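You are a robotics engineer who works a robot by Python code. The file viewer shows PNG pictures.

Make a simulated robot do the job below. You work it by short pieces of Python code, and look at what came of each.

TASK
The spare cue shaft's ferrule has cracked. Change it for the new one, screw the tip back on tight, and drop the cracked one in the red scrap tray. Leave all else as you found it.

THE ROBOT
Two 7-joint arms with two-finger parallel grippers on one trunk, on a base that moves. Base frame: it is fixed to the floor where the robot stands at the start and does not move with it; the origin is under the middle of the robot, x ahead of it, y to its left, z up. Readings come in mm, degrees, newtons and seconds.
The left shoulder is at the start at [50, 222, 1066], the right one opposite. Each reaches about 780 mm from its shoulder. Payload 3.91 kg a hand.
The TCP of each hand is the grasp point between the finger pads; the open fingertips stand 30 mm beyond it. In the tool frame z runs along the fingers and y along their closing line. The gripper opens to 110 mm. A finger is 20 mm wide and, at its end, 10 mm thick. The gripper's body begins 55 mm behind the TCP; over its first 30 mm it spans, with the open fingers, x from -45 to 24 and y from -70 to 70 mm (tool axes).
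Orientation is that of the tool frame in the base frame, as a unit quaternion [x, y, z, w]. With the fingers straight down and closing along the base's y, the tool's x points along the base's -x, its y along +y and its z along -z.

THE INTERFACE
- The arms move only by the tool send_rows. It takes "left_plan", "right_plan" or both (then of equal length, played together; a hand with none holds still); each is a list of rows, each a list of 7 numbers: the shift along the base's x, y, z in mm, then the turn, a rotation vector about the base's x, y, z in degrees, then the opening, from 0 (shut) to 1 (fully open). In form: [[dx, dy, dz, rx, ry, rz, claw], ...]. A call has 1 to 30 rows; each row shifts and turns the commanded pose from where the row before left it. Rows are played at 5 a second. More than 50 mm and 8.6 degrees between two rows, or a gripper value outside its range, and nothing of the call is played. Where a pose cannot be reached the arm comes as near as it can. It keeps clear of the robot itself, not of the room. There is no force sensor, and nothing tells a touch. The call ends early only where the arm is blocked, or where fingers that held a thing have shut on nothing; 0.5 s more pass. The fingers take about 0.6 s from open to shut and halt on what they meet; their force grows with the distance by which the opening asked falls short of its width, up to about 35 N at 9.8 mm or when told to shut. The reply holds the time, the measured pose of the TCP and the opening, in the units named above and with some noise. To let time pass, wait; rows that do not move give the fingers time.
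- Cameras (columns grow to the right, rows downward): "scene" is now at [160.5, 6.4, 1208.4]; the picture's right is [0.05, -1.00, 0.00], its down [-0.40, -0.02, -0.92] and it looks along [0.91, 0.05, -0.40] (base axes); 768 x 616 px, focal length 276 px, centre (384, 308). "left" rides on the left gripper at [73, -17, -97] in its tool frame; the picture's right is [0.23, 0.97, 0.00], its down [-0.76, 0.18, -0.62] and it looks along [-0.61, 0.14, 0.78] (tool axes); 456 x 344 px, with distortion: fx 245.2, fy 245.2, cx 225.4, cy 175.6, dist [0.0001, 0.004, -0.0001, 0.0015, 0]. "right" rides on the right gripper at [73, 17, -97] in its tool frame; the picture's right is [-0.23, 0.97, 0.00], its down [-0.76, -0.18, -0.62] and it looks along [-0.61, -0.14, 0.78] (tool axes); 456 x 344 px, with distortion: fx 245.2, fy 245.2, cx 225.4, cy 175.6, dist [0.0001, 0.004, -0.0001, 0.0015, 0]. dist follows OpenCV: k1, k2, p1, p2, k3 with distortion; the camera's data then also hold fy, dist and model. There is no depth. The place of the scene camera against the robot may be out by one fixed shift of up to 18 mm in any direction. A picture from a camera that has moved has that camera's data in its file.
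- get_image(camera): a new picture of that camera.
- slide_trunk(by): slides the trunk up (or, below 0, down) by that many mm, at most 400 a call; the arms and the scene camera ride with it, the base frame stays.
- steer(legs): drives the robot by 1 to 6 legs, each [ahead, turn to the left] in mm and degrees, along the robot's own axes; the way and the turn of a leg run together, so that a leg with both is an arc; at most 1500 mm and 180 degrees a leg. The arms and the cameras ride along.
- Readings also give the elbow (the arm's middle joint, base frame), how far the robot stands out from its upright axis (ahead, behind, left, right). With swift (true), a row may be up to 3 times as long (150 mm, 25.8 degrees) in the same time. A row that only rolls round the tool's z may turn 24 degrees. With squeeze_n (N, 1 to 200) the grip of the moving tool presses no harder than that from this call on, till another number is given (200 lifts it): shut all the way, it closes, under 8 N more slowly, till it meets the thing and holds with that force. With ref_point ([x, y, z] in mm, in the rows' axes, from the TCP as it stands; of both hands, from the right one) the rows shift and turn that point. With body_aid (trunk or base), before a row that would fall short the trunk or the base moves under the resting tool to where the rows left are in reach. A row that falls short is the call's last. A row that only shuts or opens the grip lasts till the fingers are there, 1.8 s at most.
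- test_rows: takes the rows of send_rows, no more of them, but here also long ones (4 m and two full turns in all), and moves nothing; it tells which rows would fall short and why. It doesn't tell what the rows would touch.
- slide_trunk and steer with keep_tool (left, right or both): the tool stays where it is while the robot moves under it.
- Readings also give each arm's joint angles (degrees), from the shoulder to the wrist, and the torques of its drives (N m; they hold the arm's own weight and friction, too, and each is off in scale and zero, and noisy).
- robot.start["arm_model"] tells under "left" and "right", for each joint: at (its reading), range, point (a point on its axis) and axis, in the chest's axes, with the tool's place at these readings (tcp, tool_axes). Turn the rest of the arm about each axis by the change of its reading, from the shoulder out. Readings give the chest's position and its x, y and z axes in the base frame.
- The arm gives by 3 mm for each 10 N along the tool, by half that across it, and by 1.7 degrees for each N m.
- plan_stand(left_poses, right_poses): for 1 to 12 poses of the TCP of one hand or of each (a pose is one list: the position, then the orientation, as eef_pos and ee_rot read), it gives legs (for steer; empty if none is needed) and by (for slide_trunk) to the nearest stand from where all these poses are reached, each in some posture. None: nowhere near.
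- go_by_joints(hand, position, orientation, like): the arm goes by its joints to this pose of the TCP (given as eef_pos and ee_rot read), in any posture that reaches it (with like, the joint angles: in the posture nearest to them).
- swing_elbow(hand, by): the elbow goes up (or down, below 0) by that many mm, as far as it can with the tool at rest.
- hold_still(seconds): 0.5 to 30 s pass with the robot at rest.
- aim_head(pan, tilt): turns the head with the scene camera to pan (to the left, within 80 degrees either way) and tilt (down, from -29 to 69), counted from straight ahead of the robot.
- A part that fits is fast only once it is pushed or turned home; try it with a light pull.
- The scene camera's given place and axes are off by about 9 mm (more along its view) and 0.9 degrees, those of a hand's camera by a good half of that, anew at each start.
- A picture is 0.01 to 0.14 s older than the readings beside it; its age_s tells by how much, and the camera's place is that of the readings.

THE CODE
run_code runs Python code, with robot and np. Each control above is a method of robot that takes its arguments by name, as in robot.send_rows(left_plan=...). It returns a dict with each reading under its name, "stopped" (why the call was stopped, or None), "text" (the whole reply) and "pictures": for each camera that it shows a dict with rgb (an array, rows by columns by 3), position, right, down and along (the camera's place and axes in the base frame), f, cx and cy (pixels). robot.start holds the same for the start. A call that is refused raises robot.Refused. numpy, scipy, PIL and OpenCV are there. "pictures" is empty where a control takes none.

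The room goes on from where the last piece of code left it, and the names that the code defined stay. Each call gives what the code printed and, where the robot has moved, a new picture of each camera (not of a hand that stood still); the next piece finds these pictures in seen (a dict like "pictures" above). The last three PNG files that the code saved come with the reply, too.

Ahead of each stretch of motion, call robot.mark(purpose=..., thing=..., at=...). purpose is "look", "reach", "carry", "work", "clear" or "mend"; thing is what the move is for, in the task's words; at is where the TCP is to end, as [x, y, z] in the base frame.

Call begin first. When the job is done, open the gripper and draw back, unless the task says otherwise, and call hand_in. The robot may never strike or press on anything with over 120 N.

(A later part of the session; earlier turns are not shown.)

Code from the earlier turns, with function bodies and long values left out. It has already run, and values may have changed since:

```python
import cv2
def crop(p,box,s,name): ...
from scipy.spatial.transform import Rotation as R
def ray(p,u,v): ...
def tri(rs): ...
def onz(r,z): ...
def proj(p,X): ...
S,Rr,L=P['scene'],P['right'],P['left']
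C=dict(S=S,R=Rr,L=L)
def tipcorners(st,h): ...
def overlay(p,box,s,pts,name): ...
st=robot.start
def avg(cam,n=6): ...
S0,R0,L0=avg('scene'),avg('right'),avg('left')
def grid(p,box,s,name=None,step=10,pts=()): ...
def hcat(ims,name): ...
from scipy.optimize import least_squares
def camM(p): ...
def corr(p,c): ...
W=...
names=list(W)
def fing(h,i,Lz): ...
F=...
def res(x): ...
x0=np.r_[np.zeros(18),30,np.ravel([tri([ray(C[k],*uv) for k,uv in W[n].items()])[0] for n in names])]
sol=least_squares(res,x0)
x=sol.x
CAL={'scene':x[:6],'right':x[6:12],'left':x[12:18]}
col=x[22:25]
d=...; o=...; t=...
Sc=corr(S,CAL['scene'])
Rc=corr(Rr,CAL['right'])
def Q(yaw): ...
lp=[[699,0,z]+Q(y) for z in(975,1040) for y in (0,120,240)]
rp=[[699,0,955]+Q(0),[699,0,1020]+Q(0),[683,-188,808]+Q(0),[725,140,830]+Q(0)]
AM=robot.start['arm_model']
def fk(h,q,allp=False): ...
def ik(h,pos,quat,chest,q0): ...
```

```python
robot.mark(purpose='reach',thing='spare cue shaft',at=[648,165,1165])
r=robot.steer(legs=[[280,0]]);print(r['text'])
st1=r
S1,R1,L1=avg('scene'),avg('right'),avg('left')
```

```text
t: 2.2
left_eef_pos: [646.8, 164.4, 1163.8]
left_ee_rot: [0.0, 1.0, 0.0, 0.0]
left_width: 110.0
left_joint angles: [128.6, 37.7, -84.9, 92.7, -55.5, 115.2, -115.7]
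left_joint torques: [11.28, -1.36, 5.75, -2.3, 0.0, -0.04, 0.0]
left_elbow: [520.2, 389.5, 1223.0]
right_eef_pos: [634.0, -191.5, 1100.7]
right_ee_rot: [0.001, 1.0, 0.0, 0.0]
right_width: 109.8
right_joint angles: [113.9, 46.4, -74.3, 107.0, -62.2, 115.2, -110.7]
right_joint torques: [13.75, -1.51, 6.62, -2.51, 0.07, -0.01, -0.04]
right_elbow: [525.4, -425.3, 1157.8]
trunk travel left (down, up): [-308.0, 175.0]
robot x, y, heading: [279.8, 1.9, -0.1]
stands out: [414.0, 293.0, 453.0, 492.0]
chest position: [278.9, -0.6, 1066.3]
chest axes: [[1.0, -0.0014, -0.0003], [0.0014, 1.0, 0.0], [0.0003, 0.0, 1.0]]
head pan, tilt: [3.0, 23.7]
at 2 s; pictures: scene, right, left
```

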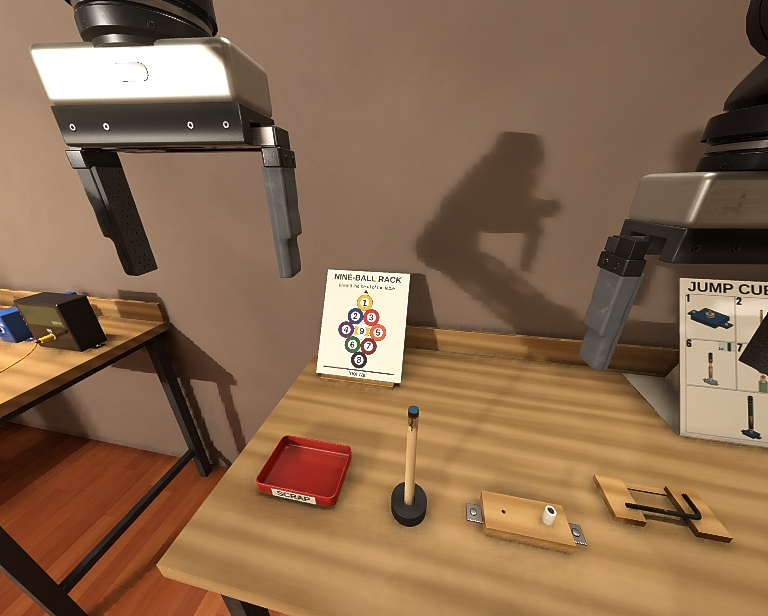

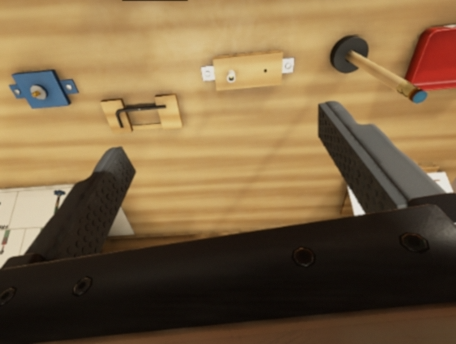

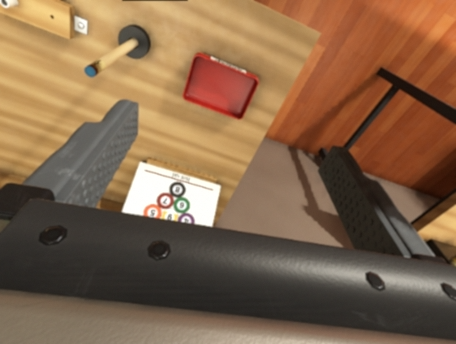

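```python
hcat([grid(S1,(385,395,440,535),7),grid(S1,(460,480,595,560),7)],'a.png')
hcat([grid(R1,(195,40,300,110),6),grid(R1,(325,25,440,115),7)],'b.png')
grid(L1,(0,0,160,90),8,'c.png')
```

```text
at 2 s; pictures: a.png, b.png, c.png
```

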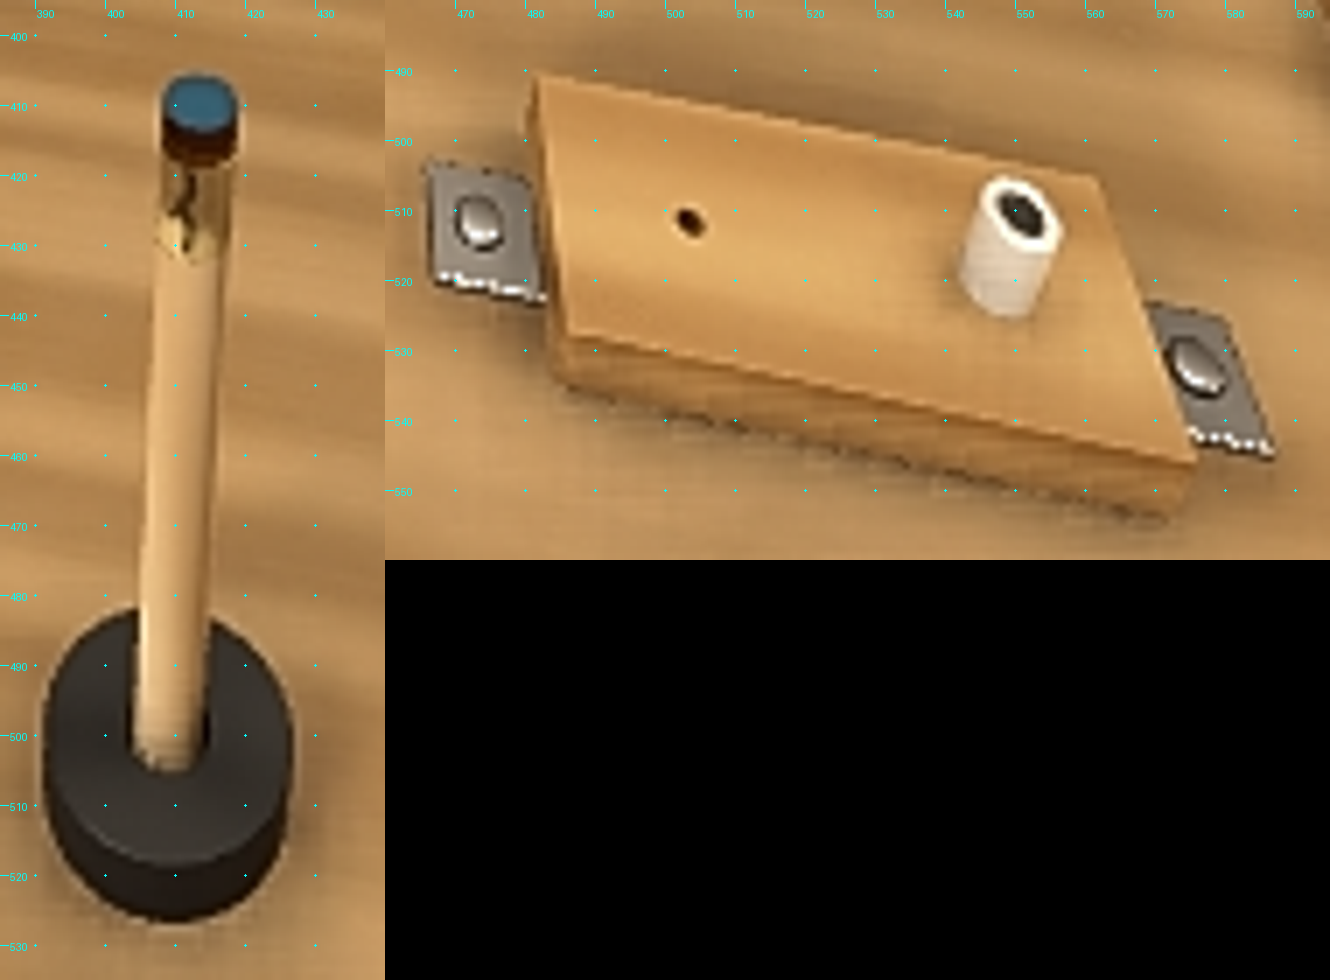

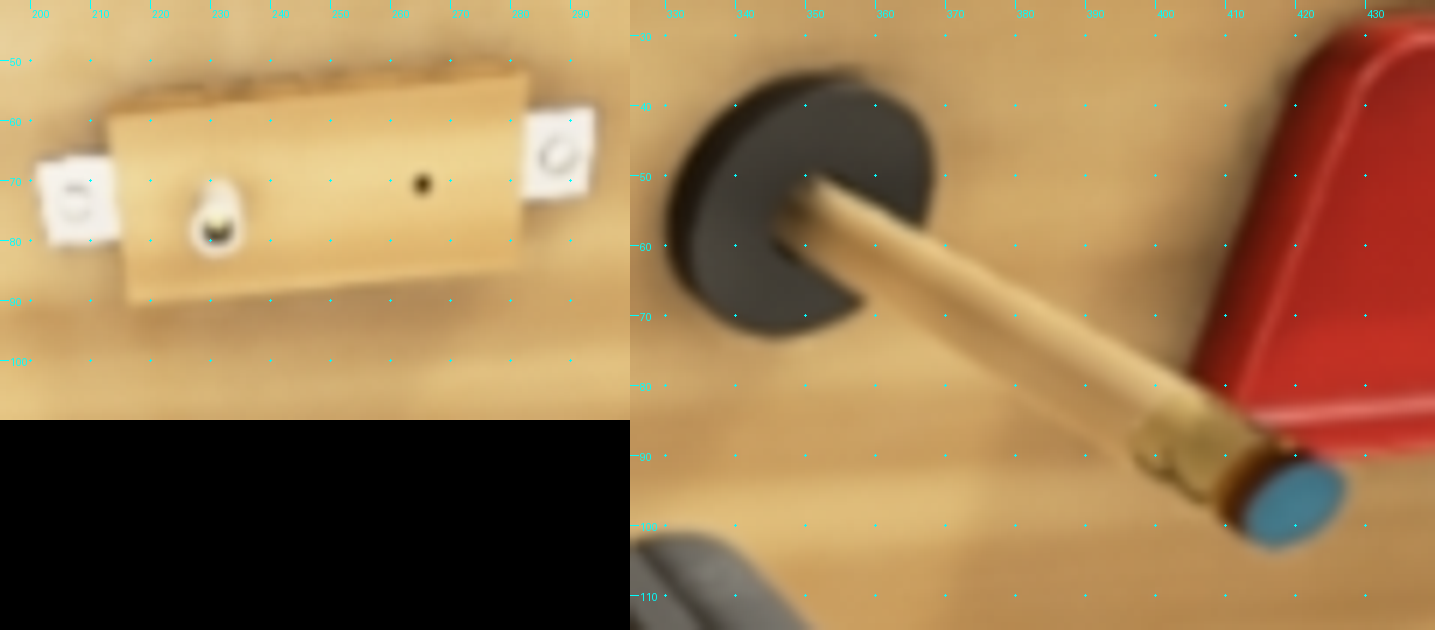

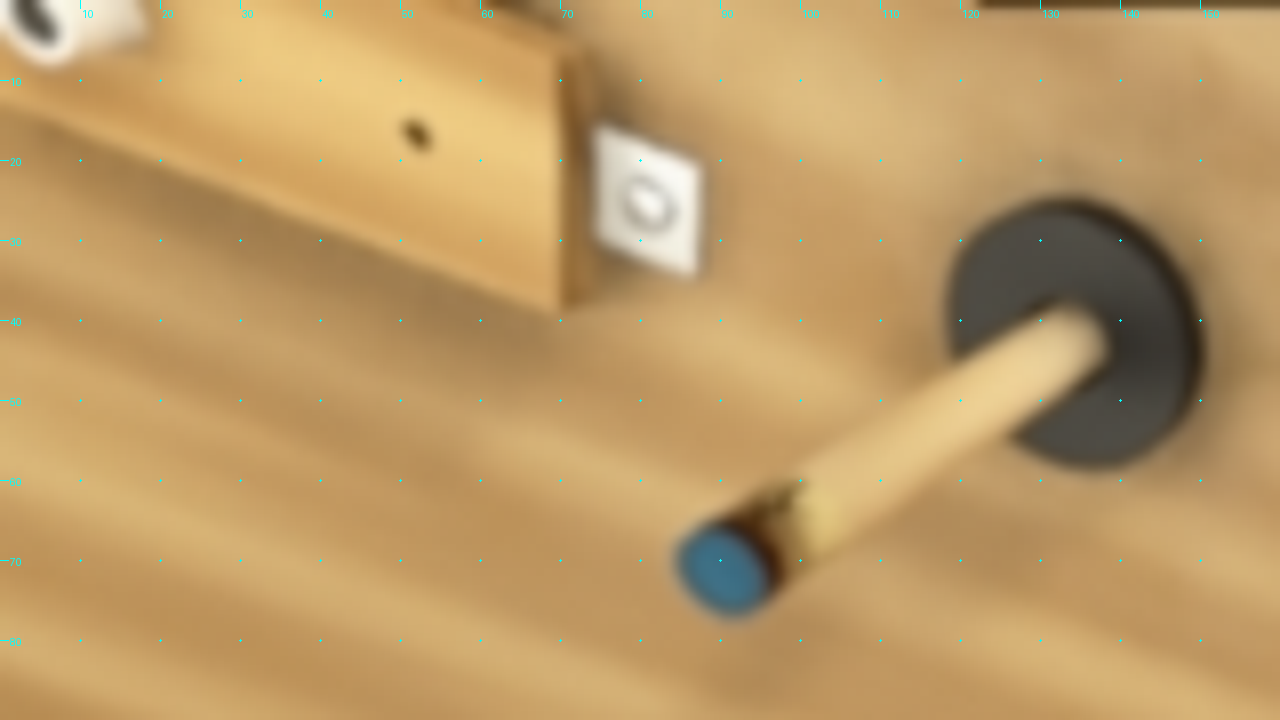

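```python
for p in (S1,R1,L1): print(p['position'],p['along']*100,p['right']*100)
V={'S0':('scene',S0),'R0':('right',R0),'L0':('left',L0),'S1':('scene',S1),'R1':('right',R1),'L1':('left',L1)}
OB={n:{k+'0':uv for k,uv in W[n].items()} for n in W}
OB['tip']={'S0':(409.1,311.3),'S1':(413.3,409.6),'R1':(419.8,96.8),'L1':(90.4,71.3)}
OB['ferr'].update(S1=(550.8,510.6),R1=(231.1,78.3),L1=(4.2,2.3))
OB['collar'].update(S1=(409,499.8),R1=(350.8,54.7),L1=(133.6,42.5))
OB['hole'].update(S1=(503.5,511.6),R1=(265.3,70.6),L1=(52,16.8))
OB['bfl'].update(S1=(486,527.3),R1=(283,52),L1=(69.5,7.5))
OB['bfr'].update(S1=(576,546),R1=(212.8,59.2))
OB['bbr'].update(S1=(562,505.5),R1=(216.3,90.6))
OB['bbl']=dict(S0=(452,374.3),S1=(481.8,490.6),R1=(281.3,84.5),L1=(70,38.5))
OB['tcorner'].update(S1=(157,565),L1=(321,33))
FO={'right':[((10,55),(318,104)),((-10,55),(318.3,136.3)),((10,-55),(121.5,146)),((-10,-55),(136.3,171.7))],
    'left':[((10,-55),(138.8,102.5)),((-10,-55),(137.8,134.5)),((10,55),(332.3,145.3)),((-10,55),(317.7,170.7))]}
for n in OB: print(n,tri([ray(corr(V[k][1],CAL[V[k][0]]),*uv) for k,uv in OB[n].items()]))
for s_,l,r_ in((st,L0,R0),(st1,L1,R1)):
    for h,p in(('left',l),('right',r_)):
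        Rm=R.from_quat(s_[h+'_ee_rot']).as_matrix();print(h,Rm.T@(p['position']-s_[h+'_eef_pos']), fk(h,s_[h+'_joint angles'])[0]+s_['chest position'])
```

```text
[ 439.5    6.  1208.4] [ 91.43   4.7  -40.24] [  5.13 -99.87   0.  ]
[ 562.8 -173.4 1197. ] [ 60.6  -14.4  -78.23] [22.96 97.33 -0.12]
[ 574.3  147.8 1260.9] [ 60.72  14.03 -78.21] [-22.5   97.44   0.01]
ferr (array([ 683.92, -188.23,  800.7 ]), [1.63, 0.78, 1.53, 0.73, 2.36, 3.2])
collar (array([700.12,   0.05, 779.01]), [1.63, 1.17, 0.21, 0.57, 3.35, 2.45])
hole (array([ 692.44, -132.87,  778.05]), [1.18, 0.94, 0.49, 2.36, 2.79])
bfl (array([ 672.48, -103.16,  775.5 ]), [1.46, 1.57, 0.69, 1.72, 2.46])
bfr (array([ 657.21, -211.51,  778.91]), [2.19, 0.46, 2.83, 0.6, 2.22])
bbr (array([ 705.52, -218.43,  779.4 ]), [1.42, 0.98, 0.27, 1.87])
floor (array([701.53,   0.16,  -0.25]), [1.21, 0.74, 1.29])
tcorner (array([613.97, 319.91, 758.82]), [3.37, 5.06, 1.31, 3.07])
tfl (array([700.58, 228.12, 795.72]), [0.65, 0.65])
tbl (array([788.46, 218.94, 789.82]), [0.34, 0.34])
tbr (array([773.37,  97.32, 789.16]), [0.44, 0.44])
tip (array([701.25,  -0.02, 950.78]), [1.78, 1.2, 2.23, 2.02])
bbl (array([ 720.69, -109.95,  776.19]), [1.25, 1.27, 1.79, 3.13])
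left [ 73.2 -17.6 -96.8] [ 369.09  164.62 1165.01]
right [ 70.6  18.8 -98.4] [ 356.26 -191.39 1100.63]
left [ 72.5 -16.6 -97.1] [ 647.01  164.52 1165.06]
right [ 71.24  17.96 -96.3 ] [ 634.46 -191.39 1100.93]
at 2 s; pictures: none, as the robot has not moved
```

```python
CMD={'left':dict(p=np.array([647.,164.6,1164.6]),yaw=0.,g=1.),'right':dict(p=np.array([634.5,-191.,1100.5]),yaw=0.,g=1.)}
LOG=[]
def rows_to(c,p=None,yaw=None,g=None,step=35,astep=8,n=None):
    p=c['p'] if p is None else np.array(p,float);yaw=c['yaw'] if yaw is None else yaw;g=c['g'] if g is None else g
    d=p-c['p'];dy=yaw-c['yaw']
    n=n or max(1,int(np.ceil(max(np.linalg.norm(d)/step,abs(dy)/astep)-1e-9)))
    rows=[[*map(float,d/n),0.,0.,float(dy/n),float(c['g']+(g-c['g'])*(i+1)/n)] for i in range(n)]
    for r_ in rows: r_[6]=min(1.,max(0.,r_[6]))
    return rows,dict(p=p.copy(),yaw=yaw,g=g)
def plan(h,segs):
    c=CMD[h];rows=[]
    for s in segs:
        r_,c=rows_to(c,**s);rows+=r_
    return rows,c
def yawof(q):
    return (R.from_quat(q)*R.from_quat([0,1,0,0]).inv())
def report(r,h):
    c=CMD[h];e=(R.from_quat(r[h+'_ee_rot'])*R.from_quat(Q(c['yaw'])).inv()).as_rotvec(degrees=True)
    print(h,'t',r['t'],'cmd',c['p'],c['yaw'],'err',np.array(r[h+'_eef_pos'])-c['p'],'roterr',e,'w',r[h+'_width'],'\n   q',r[h+'_joint angles'],'tq',r[h+'_joint torques'],'\n   fk-cmd',fk(h,r[h+'_joint angles'])[0]+[279,-.5,1066]-c['p'],'chest',r['chest position'],'stopped',r['stopped'])
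def go(left=None,right=None,test=False,**kw):
    pl={h:plan(h,s) for h,s in(('left',left),('right',right)) if s}
    n=max(len(v[0]) for v in pl.values())
    a={h+'_plan':v[0]+[[0,0,0,0,0,0,v[1]['g']]]*(n-len(v[0])) for h,v in pl.items()}
    if test: print(n,robot.test_rows(**a)['text']);return
    r=robot.send_rows(**a,**kw)
    for h,v in pl.items(): CMD[h]=v[1];report(r,h)
    if r['stopped'] or 'short' in r['text']: print(r['text'])
    LOG.append((r,{h:dict(c) for h,c in CMD.items()}));return r
VI={}
def snap(tag,cams=('scene','right','left'),n=6):
    for c in cams:
        k=c[0].upper()+str(tag);V[k]=(c,avg(c,n));VI[k]=LOG[-1]
go(left=[dict(p=[701,0,1020],yaw=-45,g=.32),dict(p=[701,0,975]),dict(yaw=260,astep=24)],test=True)
robot.mark(purpose='reach',thing='cue tip',at=[701,0,1015])
r=go(left=[dict(p=[701,0,1015],yaw=-45,g=.32)])
snap(2)
```

```text
22 every row is in reach
left t 4.2 cmd [ 701.    0. 1015.] -45 err [ 0.9 -0.7 -1.4] roterr [-0.09 -0.21  0.08] w 35.0 
   q [114.1, 13.0, -94.6, 86.4, -66.9, 92.4, -152.0] tq [14.13, 0.46, 6.77, -2.33, 0.0, 0.09, -0.04] 
   fk-cmd [ 0.1  -0.07  0.15] chest [279.2, -0.4, 1066.1] stopped None
at 4 s; pictures: scene, left
```

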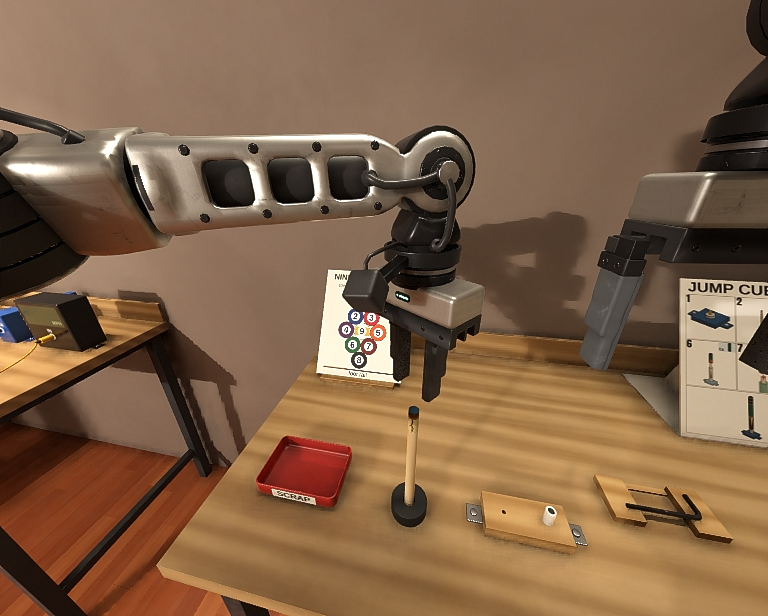

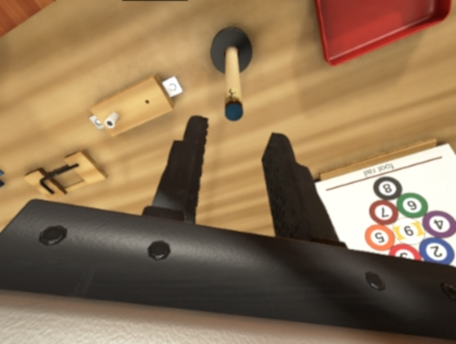

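```python
def G(k,box,s,gam=1.,**kw):
    p=dict(V[k][1])
    if gam!=1: p['rgb']=(255*(p['rgbf']/255)**gam).astype(np.uint8)
    return grid(p,box,s,**kw)
G('L2',(175,20,305,175),7,.7).save('a.png')
hcat([G('L2',(80,65,190,145),6),G('S2',(380,355,450,445),9,.7)],'b.png')
G('R2',(340,60,456,200),7,.7).save('c.png')
```

```text
at 4 s; pictures: a.png, b.png, c.png
```

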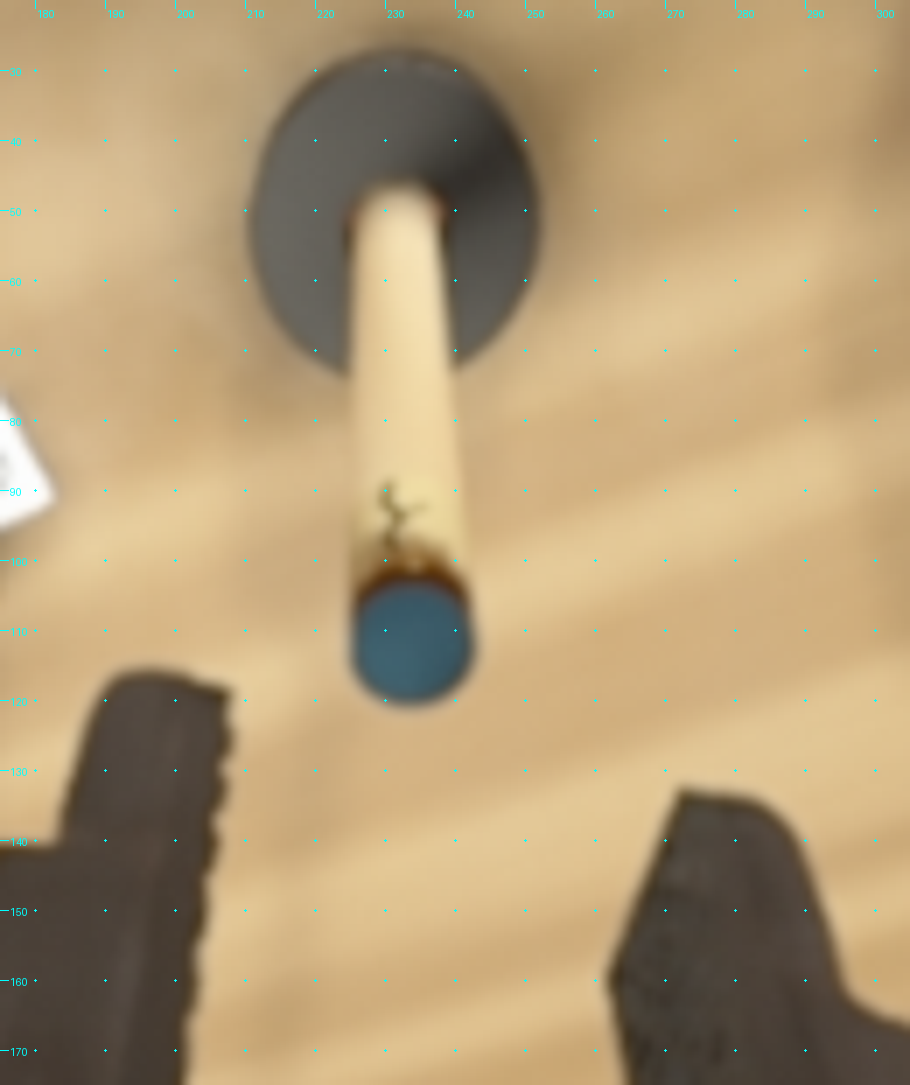

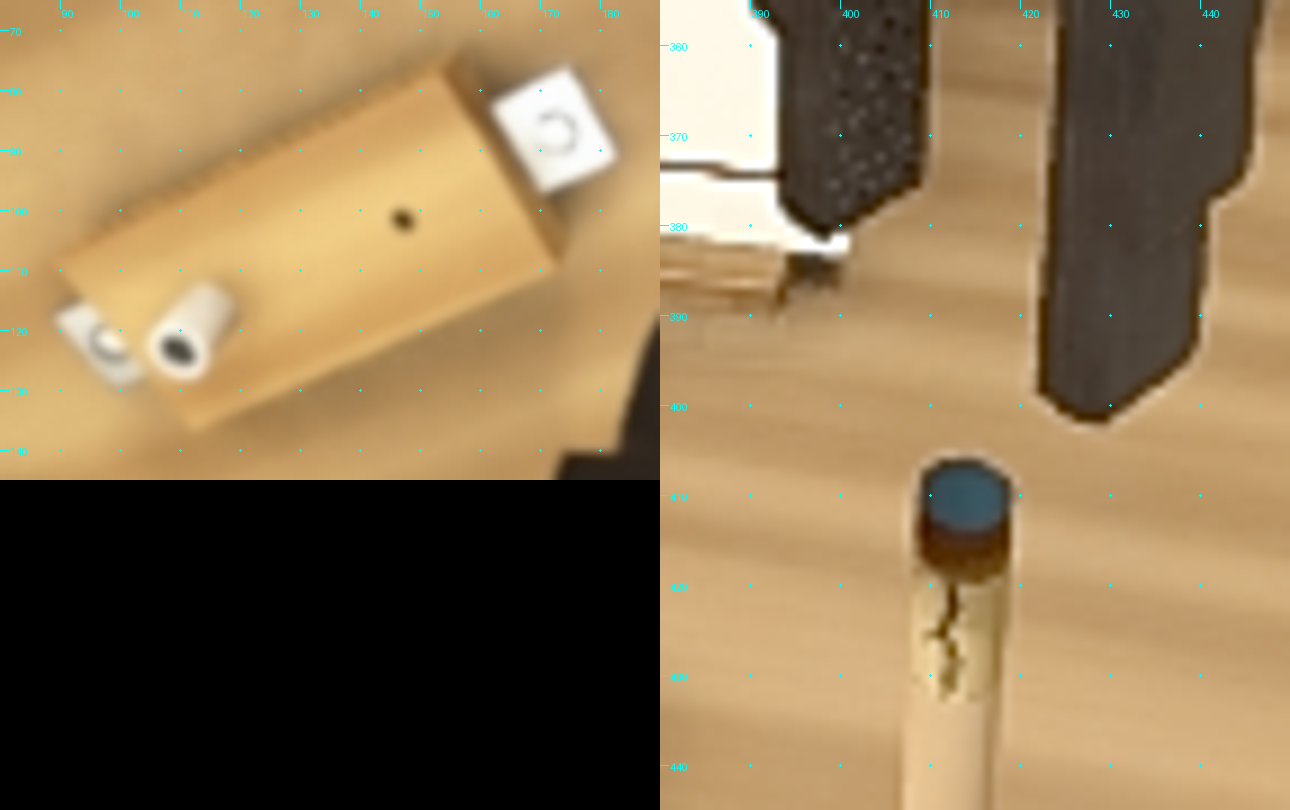

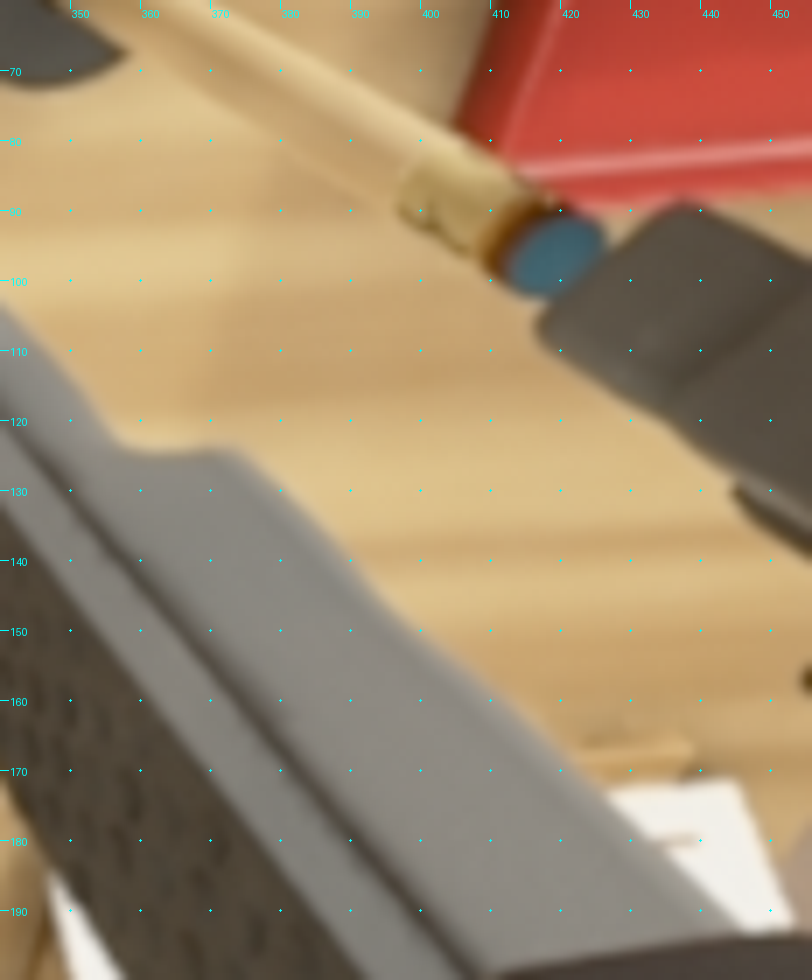

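```python
def ortho(M):
    U,_,Vt=np.linalg.svd(M);return U@Vt
def mnom(h):
    s=1 if h=='left' else -1
    r_=np.array([.2268*s,.974,0]);a=np.array([-.6078,.1415*s,.7816]);return np.array([73,-17.*s,-97]),ortho(np.array([r_,np.cross(a,r_),a]).T)
CH=np.array([279,-.5,1066.])
def hpose(r,h,c=None):
    p,M=fk(h,r[h+'_joint angles']);return p+CH,ortho(M)
HP={'L1':hpose(st1,'left'),'R1':hpose(st1,'right'),'L2':hpose(LOG[0][0],'left')}
HW={'L1':110,'R1':110,'L2':35.1}
def rv(x): return R.from_rotvec(np.radians(x)).as_matrix()
def pj(cam,P_,M,X):
    d=M.T@(X-P_);x,y=d[:2]/d[2]
    if cam=='scene': return np.array([384+276.5*x,308+276.5*y])
    r2=x*x+y*y;k=1+.0001*r2+.004*r2*r2;p1,p2=-.0001,.0015
    return np.array([225.4+.5+245.2*(x*k+2*p1*x*y+p2*(r2+2*x*x)),175.6+.5+245.2*(y*k+p1*(r2+2*y*y)+2*p2*x*y)])
OB['tip']['L2']=(233.7,112);OB['collar']['L2']=(231.4,51.6);OB['hole']['L2']=(147.1,101.6);OB['ferr']['L2']=(109.7,123.4)
OB['bfl']['L2']=(152.5,76);OB['bbl']['L2']=(172.7,109);OB['bbr']['L2']=(112.5,136.8);OB['bfr']['L2']=(89.5,108.8)
for n in('tfl','tbl','tbr'): OB.pop(n,None)
OB['tcorner'].pop('S0',None)
# finger corner observations: (view, hand state, sx, sy, uv)
FB=[('R1','R1',np.sign(a[0]),np.sign(a[1]),uv) for a,uv in FO['right']]+[('L1','L1',np.sign(a[0]),np.sign(a[1]),uv) for a,uv in FO['left']]
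FB+=[('L2','L2',1,-1,(208.2,118.3)),('L2','L2',1,1,(272,132.4)),('L2','L2',-1,1,(261.6,159.5)),
('S1','L2',1,1,(398.5,381.8)),('S1','L2',-1,1,(409,375.4)),('S1','L2',1,-1,(421.8,398.7)),
('S1','L1',1,-1,(280,277.6)),('S1','L1',1,1,(136,275)),('S1','L1',-1,1,(157.2,268)),('S1','R1',1,1,(607,370)),('S1','R1',-1,-1,(738.6,360))]
XW={n:tri([ray(corr(V[k][1],CAL[V[k][0]]),*uv) for k,uv in OB[n].items()])[0] for n in OB}
TB={}  # things held: name -> list of (view, hand state, uv)
def BA(sp=.35,sr=.1,verbose=True):
    global FIT
    names=list(OB);hs=list(HP);tn=list(TB)
    def un(x):
        d=dict(mL=x[0:6],mR=x[6:12],S=x[12:18],b=x[18:21],f=x[21:24]);i=24
        d['h']={k:x[i+6*j:i+6*j+6] for j,k in enumerate(hs)};i+=6*len(hs)
        d['X']={k:x[i+3*j:i+3*j+3] for j,k in enumerate(names)};i+=3*len(names)
        d['T']={k:x[i+3*j:i+3*j+3] for j,k in enumerate(tn)}
        d['hp']={k:(HP[k][0]+v[:3],rv(v[3:])@HP[k][1]) for k,v in d['h'].items()}
        d['m']={}
        for c,h in(('L','left'),('R','right')):
            p,M=mnom(h);m=d['m'+c];d['m'][c]=(p+M@m[:3],M@rv(m[3:]))
        cam={}
        for k,(p,M) in d['hp'].items(): cam[k]=('hand',p+M@d['m'][k[0]][0],M@d['m'][k[0]][1])
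        M=camM(S1);cam['S1']=('scene',S1['position']+M@d['S'][:3],M@rv(d['S'][3:]))
        B=rv([0,0,d['b'][2]])
        for c in 'SLR':
            t,p,M=cam[c+'1'];cam[c+'0']=(t,B@(p-[279,0,0])+[d['b'][0],d['b'][1],0],B@M)
        d['cam']=cam;return d
    def res(x,lab=False):
        d=un(x);r=[];L_=[]
        def add(l,v): r.extend(np.atleast_1d(v));L_.append((l,np.atleast_1d(v)))
        for c in 'LR': add('m'+c,d['m'+c]/[3,3,4,.4,.4,.4])
        add('S',d['S']/[12,12,12,.7,.7,.7]);add('b',d['b']/[1,1,.15]);add('f',(d['f']-[30,10,0])/[3,.7,.7])
        for k,v in d['h'].items(): add('h'+k,v/[sp,sp,sp,sr,sr,sr])
        for n in names:
            for k,uv in OB[n].items(): add(n+k,(pj(*d['cam'][k],d['X'][n])-uv)/(.7 if n in('bfl','bfr','bbl','bbr','floor','tcorner') else .3))
        for k,s,sx,sy,uv in FB:
            p,M=d['hp'][s];add('f'+k+s,(pj(*d['cam'][k],p+M@[sx*d['f'][1],sy*(HW[s]/2+d['f'][2]),d['f'][0]])-uv)/(1.2 if (k,s) in(('S1','L1'),('S1','R1')) else .5))
        for n in tn:
            for k,s,uv in TB[n]:
                p,M=d['hp'][s];add(n+k+s,(pj(*d['cam'][k],p+M@d['T'][n])-uv)/.3)
            add(n+'prior',(d['T'][n]-[0,0,30])/30)
        add('floor',(d['X']['floor'][2]-5)/5)
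        return L_ if lab else np.array(r)
    x0=np.r_[np.zeros(12),CAL['scene'],0,0,0,30,10,0,np.zeros(6*len(hs)),np.ravel([XW.get(n,[701,0,940]) for n in names]),np.ravel([[0,0,30] for n in tn])]
    s=least_squares(res,x0,loss='soft_l1',f_scale=2);FIT=un(s.x)
    sd=un(np.sqrt(np.diag(np.linalg.inv(s.jac.T@s.jac))))
    for n in names: XW[n]=FIT['X'][n].copy()
    if verbose:
        for k in('mL','mR','S','b','f'): print(k,FIT[k],sd[k])
        for n in names: print(n,FIT['X'][n],sd['X'][n])
        for n in tn: print(n,FIT['T'][n],sd['T'][n])
        for k in hs: print(k,FIT['h'][k])
        print('rms',np.sqrt(np.mean(s.fun**2)),[(l,v) for l,v in res(s.x,1) if abs(v).max()>2.2])
BA()
def intool(s,X):
    p,M=FIT['hp'][s];return M.T@(X-p)
print(intool('L2',XW['tip']))
```

```text
mL [-5.11  1.34  1.91 -0.02 -0.31 -0.41] [0.37 1.26 1.61 0.13 0.13 0.1 ]
mR [ 3.06  0.26  3.29 -0.08  0.48  0.14] [0.48 1.27 1.6  0.15 0.16 0.11]
S [-12.84   4.18  10.19  -0.72  -0.64  -0.04] [0.78 1.91 0.96 0.11 0.12 0.1 ]
b [ 0.44  0.37 -0.  ] [0.73 0.87 0.08]
f [28.47  9.68  0.95] [1.98 0.1  0.18]
ferr [ 683.79 -187.68  800.77] [0.7  0.73 2.27]
collar [698.53   0.61 780.23] [0.7  0.58 2.29]
hole [ 691.51 -132.27  778.84] [0.71 0.68 2.3 ]
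bfl [ 670.5  -102.36  777.76] [0.87 0.81 2.55]
bfr [ 656.   -210.57  778.66] [0.92 1.03 2.61]
bbr [ 704.93 -217.73  778.61] [1.14 1.14 2.73]
floor [697.34  -0.31   5.31] [3.11 2.48 4.83]
tcorner [612.8  320.58 757.55] [1.35 1.96 4.08]
tip [699.42   0.26 952.17] [0.46 0.36 2.05]
bbl [ 719.23 -109.06  778.22] [1.06 0.9  2.72]
L1 [-0.08 -0.09  0.18 -0.04  0.07 -0.  ]
R1 [-0.07  0.08  0.09  0.04 -0.01 -0.  ]
L2 [ 0.15  0.   -0.28 -0.03 -0.07  0.01]
rms 0.6222975003737561 [('bfrL0', array([ 0.53, -3.03])), ('tcornerL0', array([0.37, 3.45]))]
[ 1.82 -1.3  62.69]
at 4 s; pictures: none, as the robot has not moved
```

```python
def cray(k,u,v):
    t,p,M=FIT['cam'][k] if isinstance(k,str) else k
    if t=='scene': x,y=(u-384)/276.5,(v-308)/276.5
    else: x,y=cv2.undistortPoints(np.array([[[u,v]]],float),np.array([[245.2,0,225.9],[0,245.2,176.1],[0,0,1]]),np.array([.0001,.004,-.0001,.0015,0]))[0,0]
    d=M@[x,y,1];return p,d/np.linalg.norm(d)
for v in(414,419.5,432.7):
    o,d=cray('S1',413,v);print(o+d*(699.4-6.4-o[0])/d[0])
print(np.linalg.norm(onz(cray('L2',225,112),952.2)-onz(cray('L2',242.5,112),952.2)))
robot.mark(purpose='reach',thing='cue tip',at=[699.3,0.3,973.5])
r=go(left=[dict(p=[699.3,0.3,973.5],g=.22,step=15)])
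snap(3)
hcat([G('L3',(195,85,290,175),8,.6),G('S3',(385,380,445,445),9,.6)],'a.png')
G('R3',(370,60,456,130),9,.7).save('b.png')
```

```text
[693.     1.2  951.81]
[693.     0.86 943.12]
[693.     0.01 921.45]
12.005802527655675
left t 5.2 cmd [699.3   0.3 973.5] -45 err [ 0.1 -0.6  0.1] roterr [ 0.06 -0.15 -0.03] w 24.4 
   q [111.3, 13.7, -98.0, 90.2, -69.5, 87.3, -150.5] tq [14.04, 1.72, 7.02, -1.47, -0.06, -0.09, -0.01] 
   fk-cmd [-0.19  0.01  0.53] chest [279.3, -0.6, 1066.1] stopped None
at 5 s; pictures: scene, left, a.png, b.png
```

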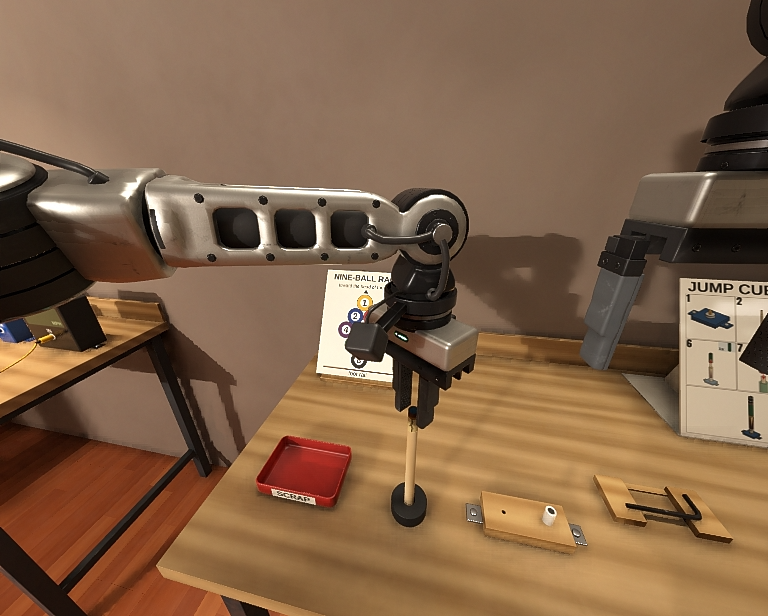

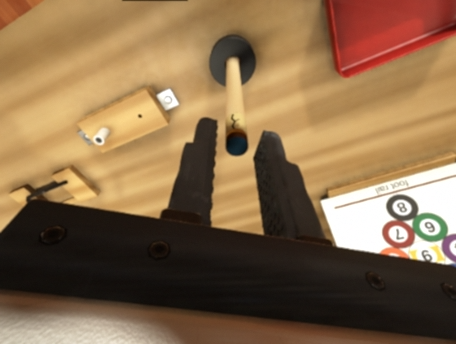

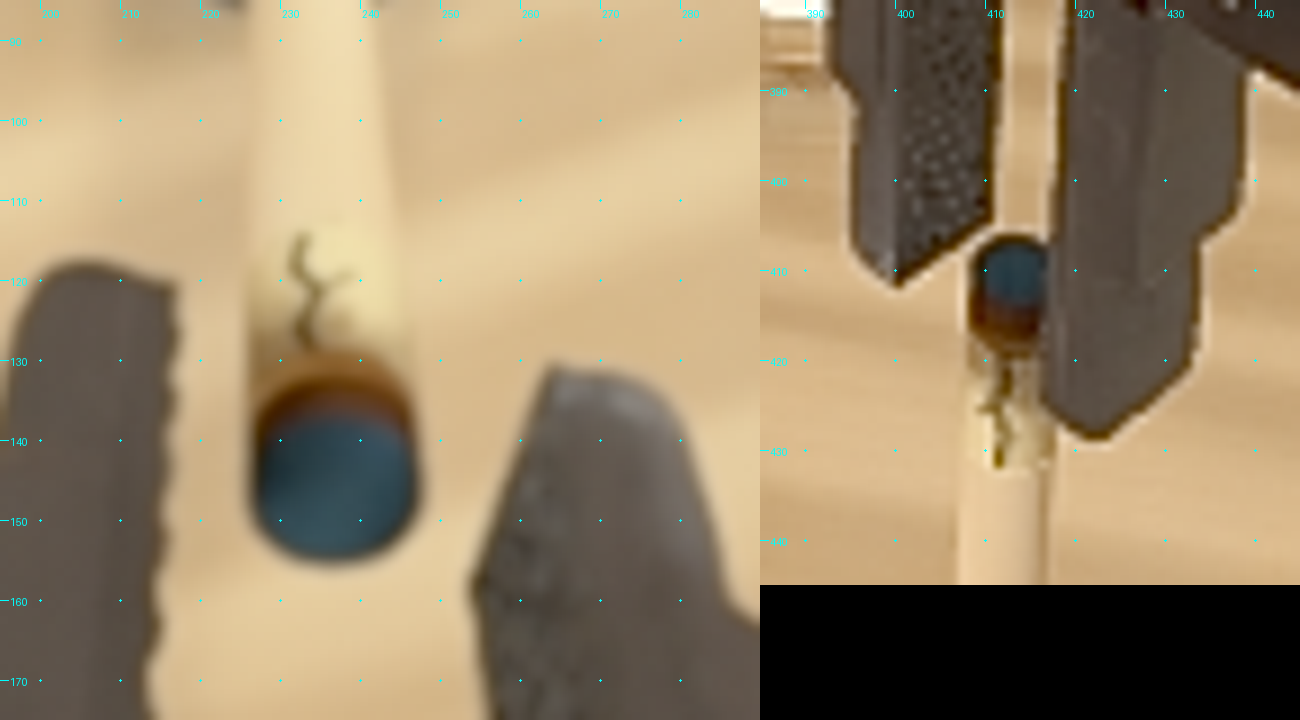

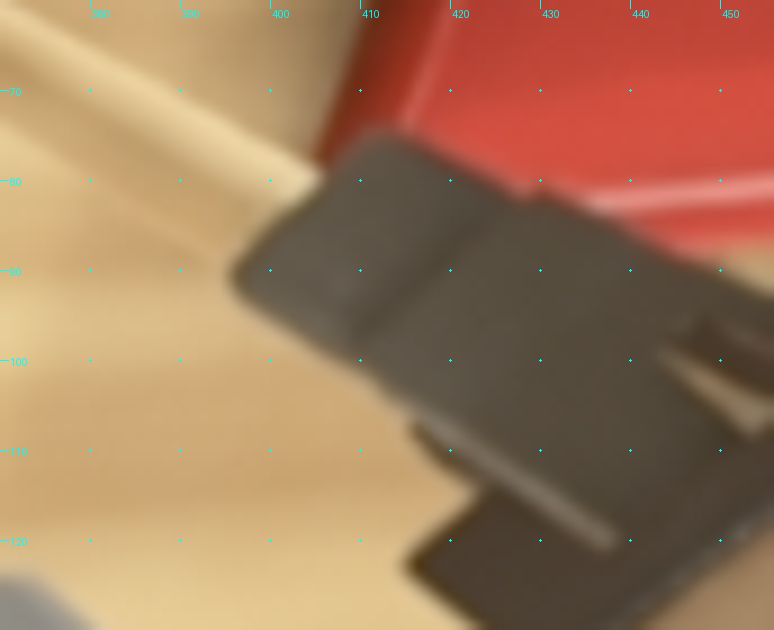

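```python
def blob(k,uv,rad=6):
    im=V[k][1]['rgbf'].mean(2)
    for it in range(2):
        u0,v0=int(round(uv[0])),int(round(uv[1]));w=im[v0-rad:v0+rad,u0-rad:u0+rad]
        bg=np.median(w);a=np.clip(bg-w-0.25*(bg-w.min()),0,None);yy,xx=np.mgrid[v0-rad:v0+rad,u0-rad:u0+rad]+.5
        uv=((a*xx).sum()/a.sum(),(a*yy).sum()/a.sum())
    return uv
def addstate(k):
    h='left' if k[0]=='L' else 'right';HP[k]=hpose(VI[k][0],h);HW[k]=VI[k][0][h+'_width']
addstate('L3')
OB['tip']['L3']=(236.8,145.7);OB['hole']['L3']=blob('L3',(140,115));print(OB['hole']['L3'],blob('L2',(147,101)))
OB['ferr']['L3']=blob('L3',(99,140),5)
FB+=[('L3','L3',1,-1,(217.2,120.3)),('L3','L3',1,1,(263.3,130.4)),('L3','L3',-1,1,(253.6,158)),('S1','L3',1,1,(400,412.2)),('S1','L3',-1,1,(411,404.6)),('S1','L3',1,-1,(416.5,425))]
BA();print(intool('L3',XW['tip']))
```

```text
(np.float64(140.0432848071191), np.float64(116.15335435655967)) (np.float64(147.2317283762507), np.float64(101.7902128091828))
mL [-5.18  1.34  1.79  0.02 -0.29 -0.39] [0.34 1.24 1.59 0.12 0.12 0.1 ]
mR [ 3.    0.24  3.13 -0.06  0.5   0.14] [0.48 1.26 1.58 0.14 0.15 0.11]
S [-12.93   4.15  10.16  -0.73  -0.64  -0.04] [0.75 1.9  0.95 0.1  0.12 0.09]
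b [ 0.71  0.32 -0.  ] [0.71 0.87 0.08]
f [28.65  9.68  1.07] [1.97 0.09 0.14]
ferr [ 683.41 -187.39  801.19] [0.62 0.69 2.2 ]
collar [698.14   0.77 780.63] [0.64 0.51 2.24]
hole [ 691.15 -132.03  779.21] [0.62 0.63 2.23]
bfl [ 670.15 -102.13  778.14] [0.81 0.76 2.5 ]
bfr [ 655.69 -210.27  779.  ] [0.86 1.01 2.56]
bbr [ 704.58 -217.41  778.93] [1.09 1.11 2.68]
floor [697.05  -0.01   5.56] [2.98 2.38 4.84]
tcorner [612.53 320.47 757.97] [1.31 1.93 4.05]
tip [699.1    0.42 952.29] [0.4  0.29 2.02]
bbl [ 718.84 -108.83  778.57] [1.01 0.87 2.67]
L1 [-0.08 -0.04  0.24 -0.05  0.05 -0.01]
R1 [-0.09  0.11  0.1   0.04 -0.01  0.  ]
L2 [ 0.06  0.06 -0.23 -0.06 -0.06  0.01]
L3 [ 0.1  -0.14 -0.1   0.05 -0.01  0.01]
rms 0.6101386924163333 [('bfrL0', array([ 0.52, -3.02])), ('tcornerL0', array([0.37, 3.47]))]
[ 0.31  0.03 21.64]
at 5 s; pictures: none, as the robot has not moved
```

```python
robot.mark(purpose='work',thing='cue tip',at=[699.3,0.3,973.5])
r=go(left=[dict(g=0)])
snap(4,('left',))
r=go(left=[dict(yaw=-20,astep=9)])
snap(5,('left','scene'))
hcat([G('L4',(195,85,290,175),6,.6),G('L5',(195,85,290,175),6,.6),G('S5',(385,380,445,445),7,.6)],'a.png')
```

```text
left t 5.7 cmd [699.3   0.3 973.5] -45 err [ 0.2 -0.4  0.1] roterr [ 0.06 -0.15 -0.03] w 11.3 
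   q [111.3, 13.7, -98.0, 90.2, -69.6, 87.4, -150.5] tq [14.67, 0.4, 6.67, -1.72, 0.05, 0.0, 0.1] 
   fk-cmd [0.04 0.42 0.53] chest [279.3, -0.6, 1066.1] stopped None
left t 6.7 cmd [699.3   0.3 973.5] -20 err [ 0.4 -0.7  0.1] roterr [ 0.07 -0.25 -0.28] w 11.2 
   q [112.7, 13.3, -99.8, 89.9, -68.1, 86.2, -126.2] tq [14.75, 0.82, 6.65, -2.47, -0.06, -0.11, 0.06] 
   fk-cmd [0.47 0.03 0.55] chest [279.2, -0.6, 1066.1] stopped None
at 7 s; pictures: scene, left, a.png
```

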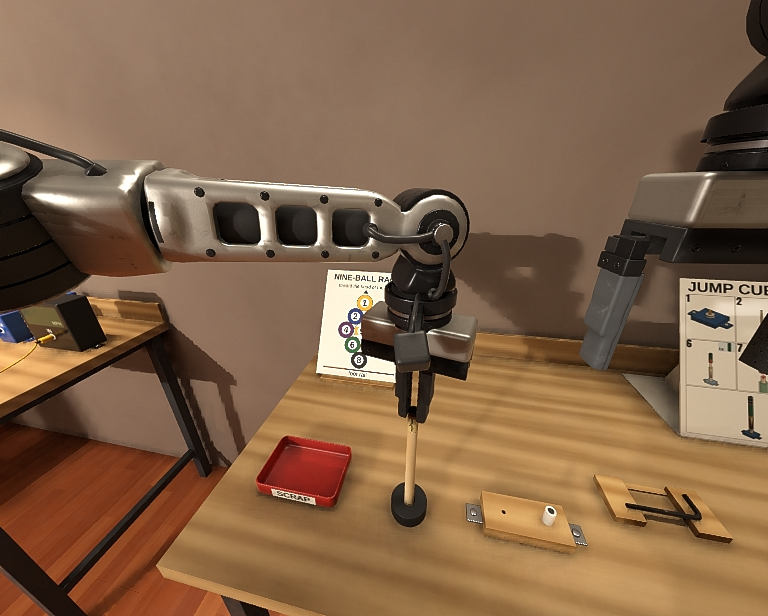

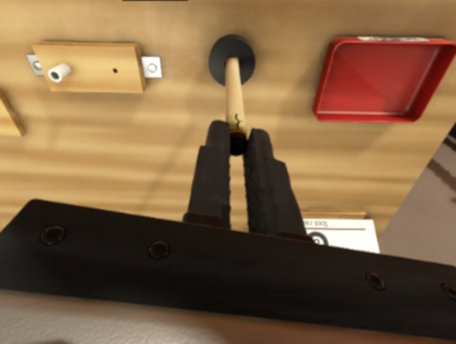

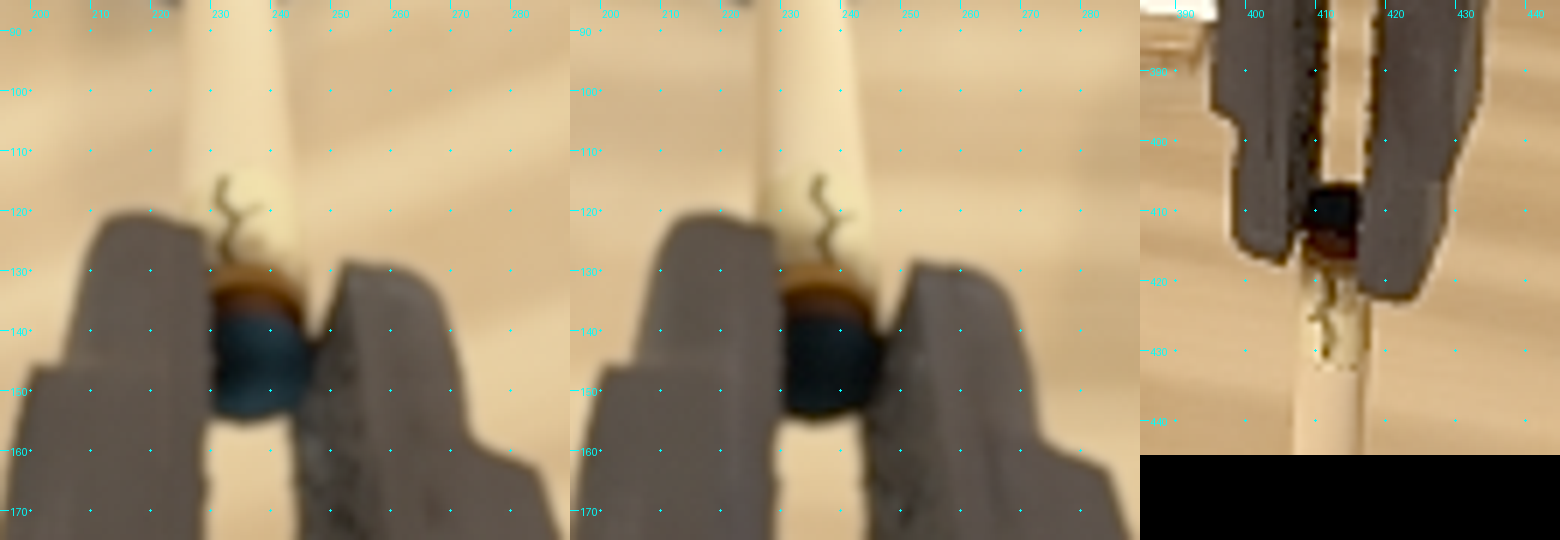

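```python
segs=[dict(yaw=124,astep=18),dict(p=[699.3,0.3,974.5],yaw=132),dict(yaw=276,astep=18)]
go(left=segs,test=True)
r=go(left=segs)
snap(6)
hcat([G('L6',(195,85,290,175),6,.6),G('R6',(370,60,456,130),6,.7),G('S6',(385,380,445,445),7,.6)],'a.png')
```

```text
17 every row is in reach
left t 10.4 cmd [699.3   0.3 974.5] 276 err [ 1.6 -0.8  0.9] roterr [-0.16 -0.01  0.  ] w 11.2 
   q [138.5, 0.4, -133.6, 90.2, -33.0, 62.7, 150.5] tq [13.05, 2.76, 3.64, -3.83, 0.15, -0.03, 0.08] 
   fk-cmd [ 0.26  0.38 -0.99] chest [278.5, -0.7, 1066.7] stopped None
at 10 s; pictures: scene, left, a.png
```

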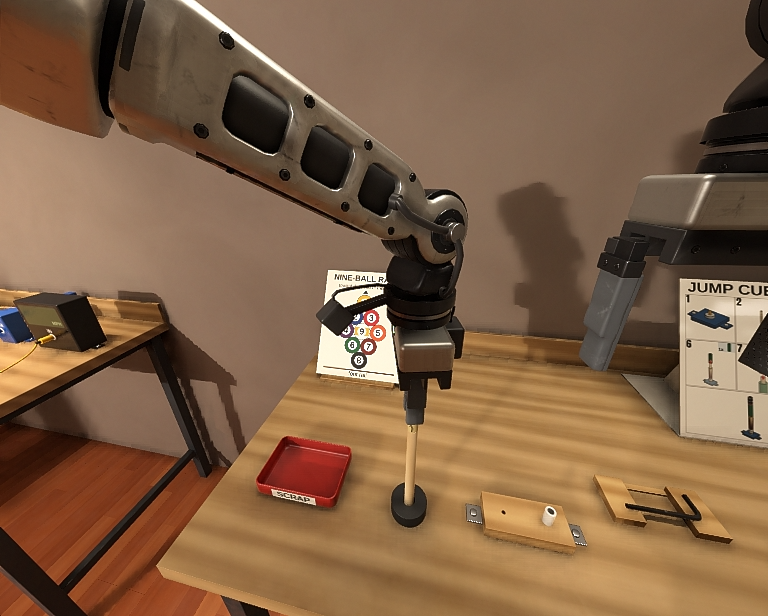

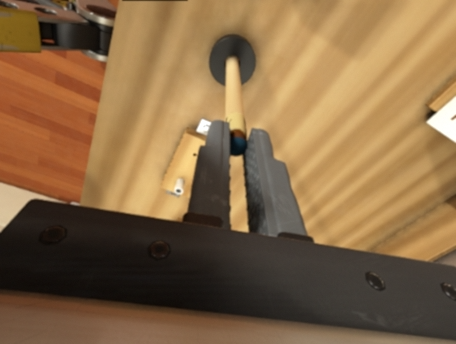

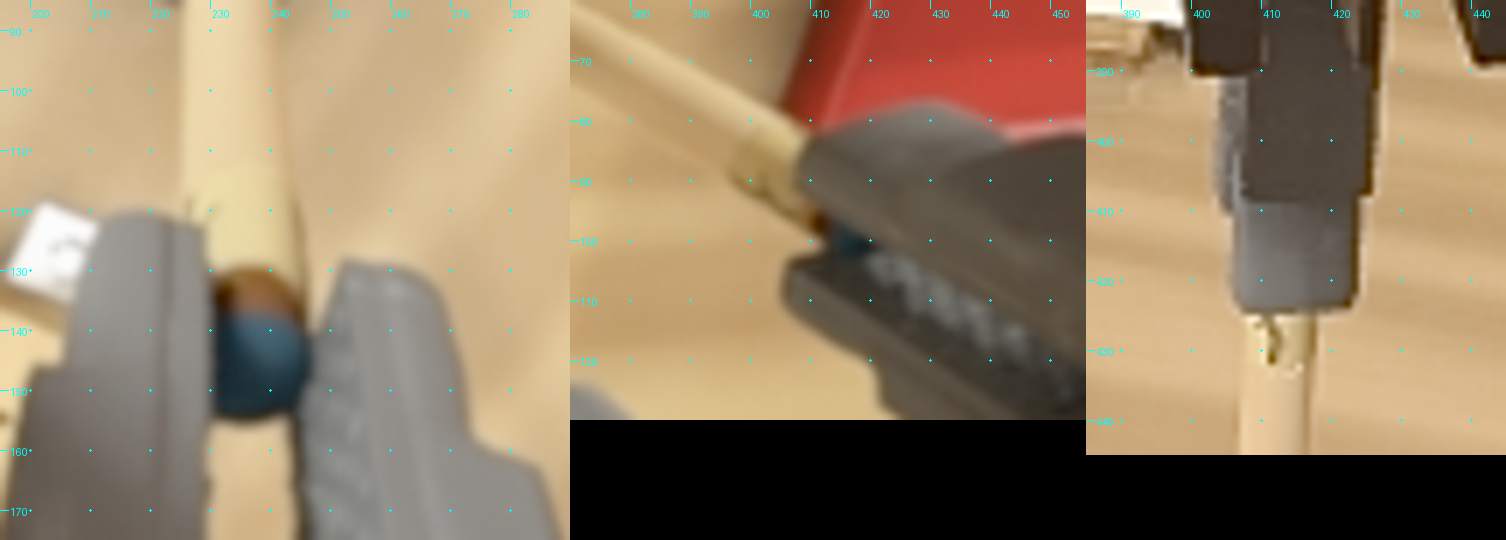

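```python
def shift(k1,k2,box):
    a=V[k1][1]['rgbf'].mean(2).astype(np.float32);b=V[k2][1]['rgbf'].mean(2).astype(np.float32)
    t=a[box[1]:box[3],box[0]:box[2]]
    m=25;x0=max(0,box[0]-m);y0=max(0,box[1]-m)
    c=cv2.matchTemplate(b[y0:box[3]+m,x0:box[2]+m],t,cv2.TM_CCOEFF_NORMED);_,_,_,l=cv2.minMaxLoc(c)
    Wm=np.array([[1,0,x0+l[0]],[0,1,y0+l[1]]],np.float32)
    cc,Wm=cv2.findTransformECC(t,b,Wm,cv2.MOTION_TRANSLATION,(3,100,1e-6),None,3)
    return Wm[:,2]-box[:2],round(cc,3)
r=go(left=[dict(p=[699.3,0.3,977.5])])
snap(7)
print('gripper shift px',shift('S6','S7',(395,325,455,390)))
print('px per mm',pj(*FIT['cam']['S1'],np.array([640,0,1041.]))-pj(*FIT['cam']['S1'],np.array([640,0,1040.])))
print('ferrule',shift('S6','S7',(404,427,420,437)))
hcat([G('L7',(195,85,290,175),6,.6),G('R7',(370,60,456,130),6,.7),G('S7',(385,380,445,445),7,.6)],'a.png')
```

```text
left t 10.9 cmd [699.3   0.3 977.5] 276 err [ 1.6 -0.7 -2.1] roterr [ 0.01 -0.16  0.  ] w 11.2 
   q [138.6, 0.5, -133.6, 90.3, -33.0, 62.7, 150.5] tq [16.01, 5.2, 4.98, -5.34, -0.02, 0.05, 0.01] 
   fk-cmd [ 0.13  0.84 -3.44] chest [279.0, -0.8, 1066.6] stopped None
gripper shift px (array([-0.04, -0.08]), 0.995)
px per mm [ 0.06 -0.91]
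ferrule (array([-0.12,  0.03]), 0.992)
at 11 s; pictures: scene, a.png
```

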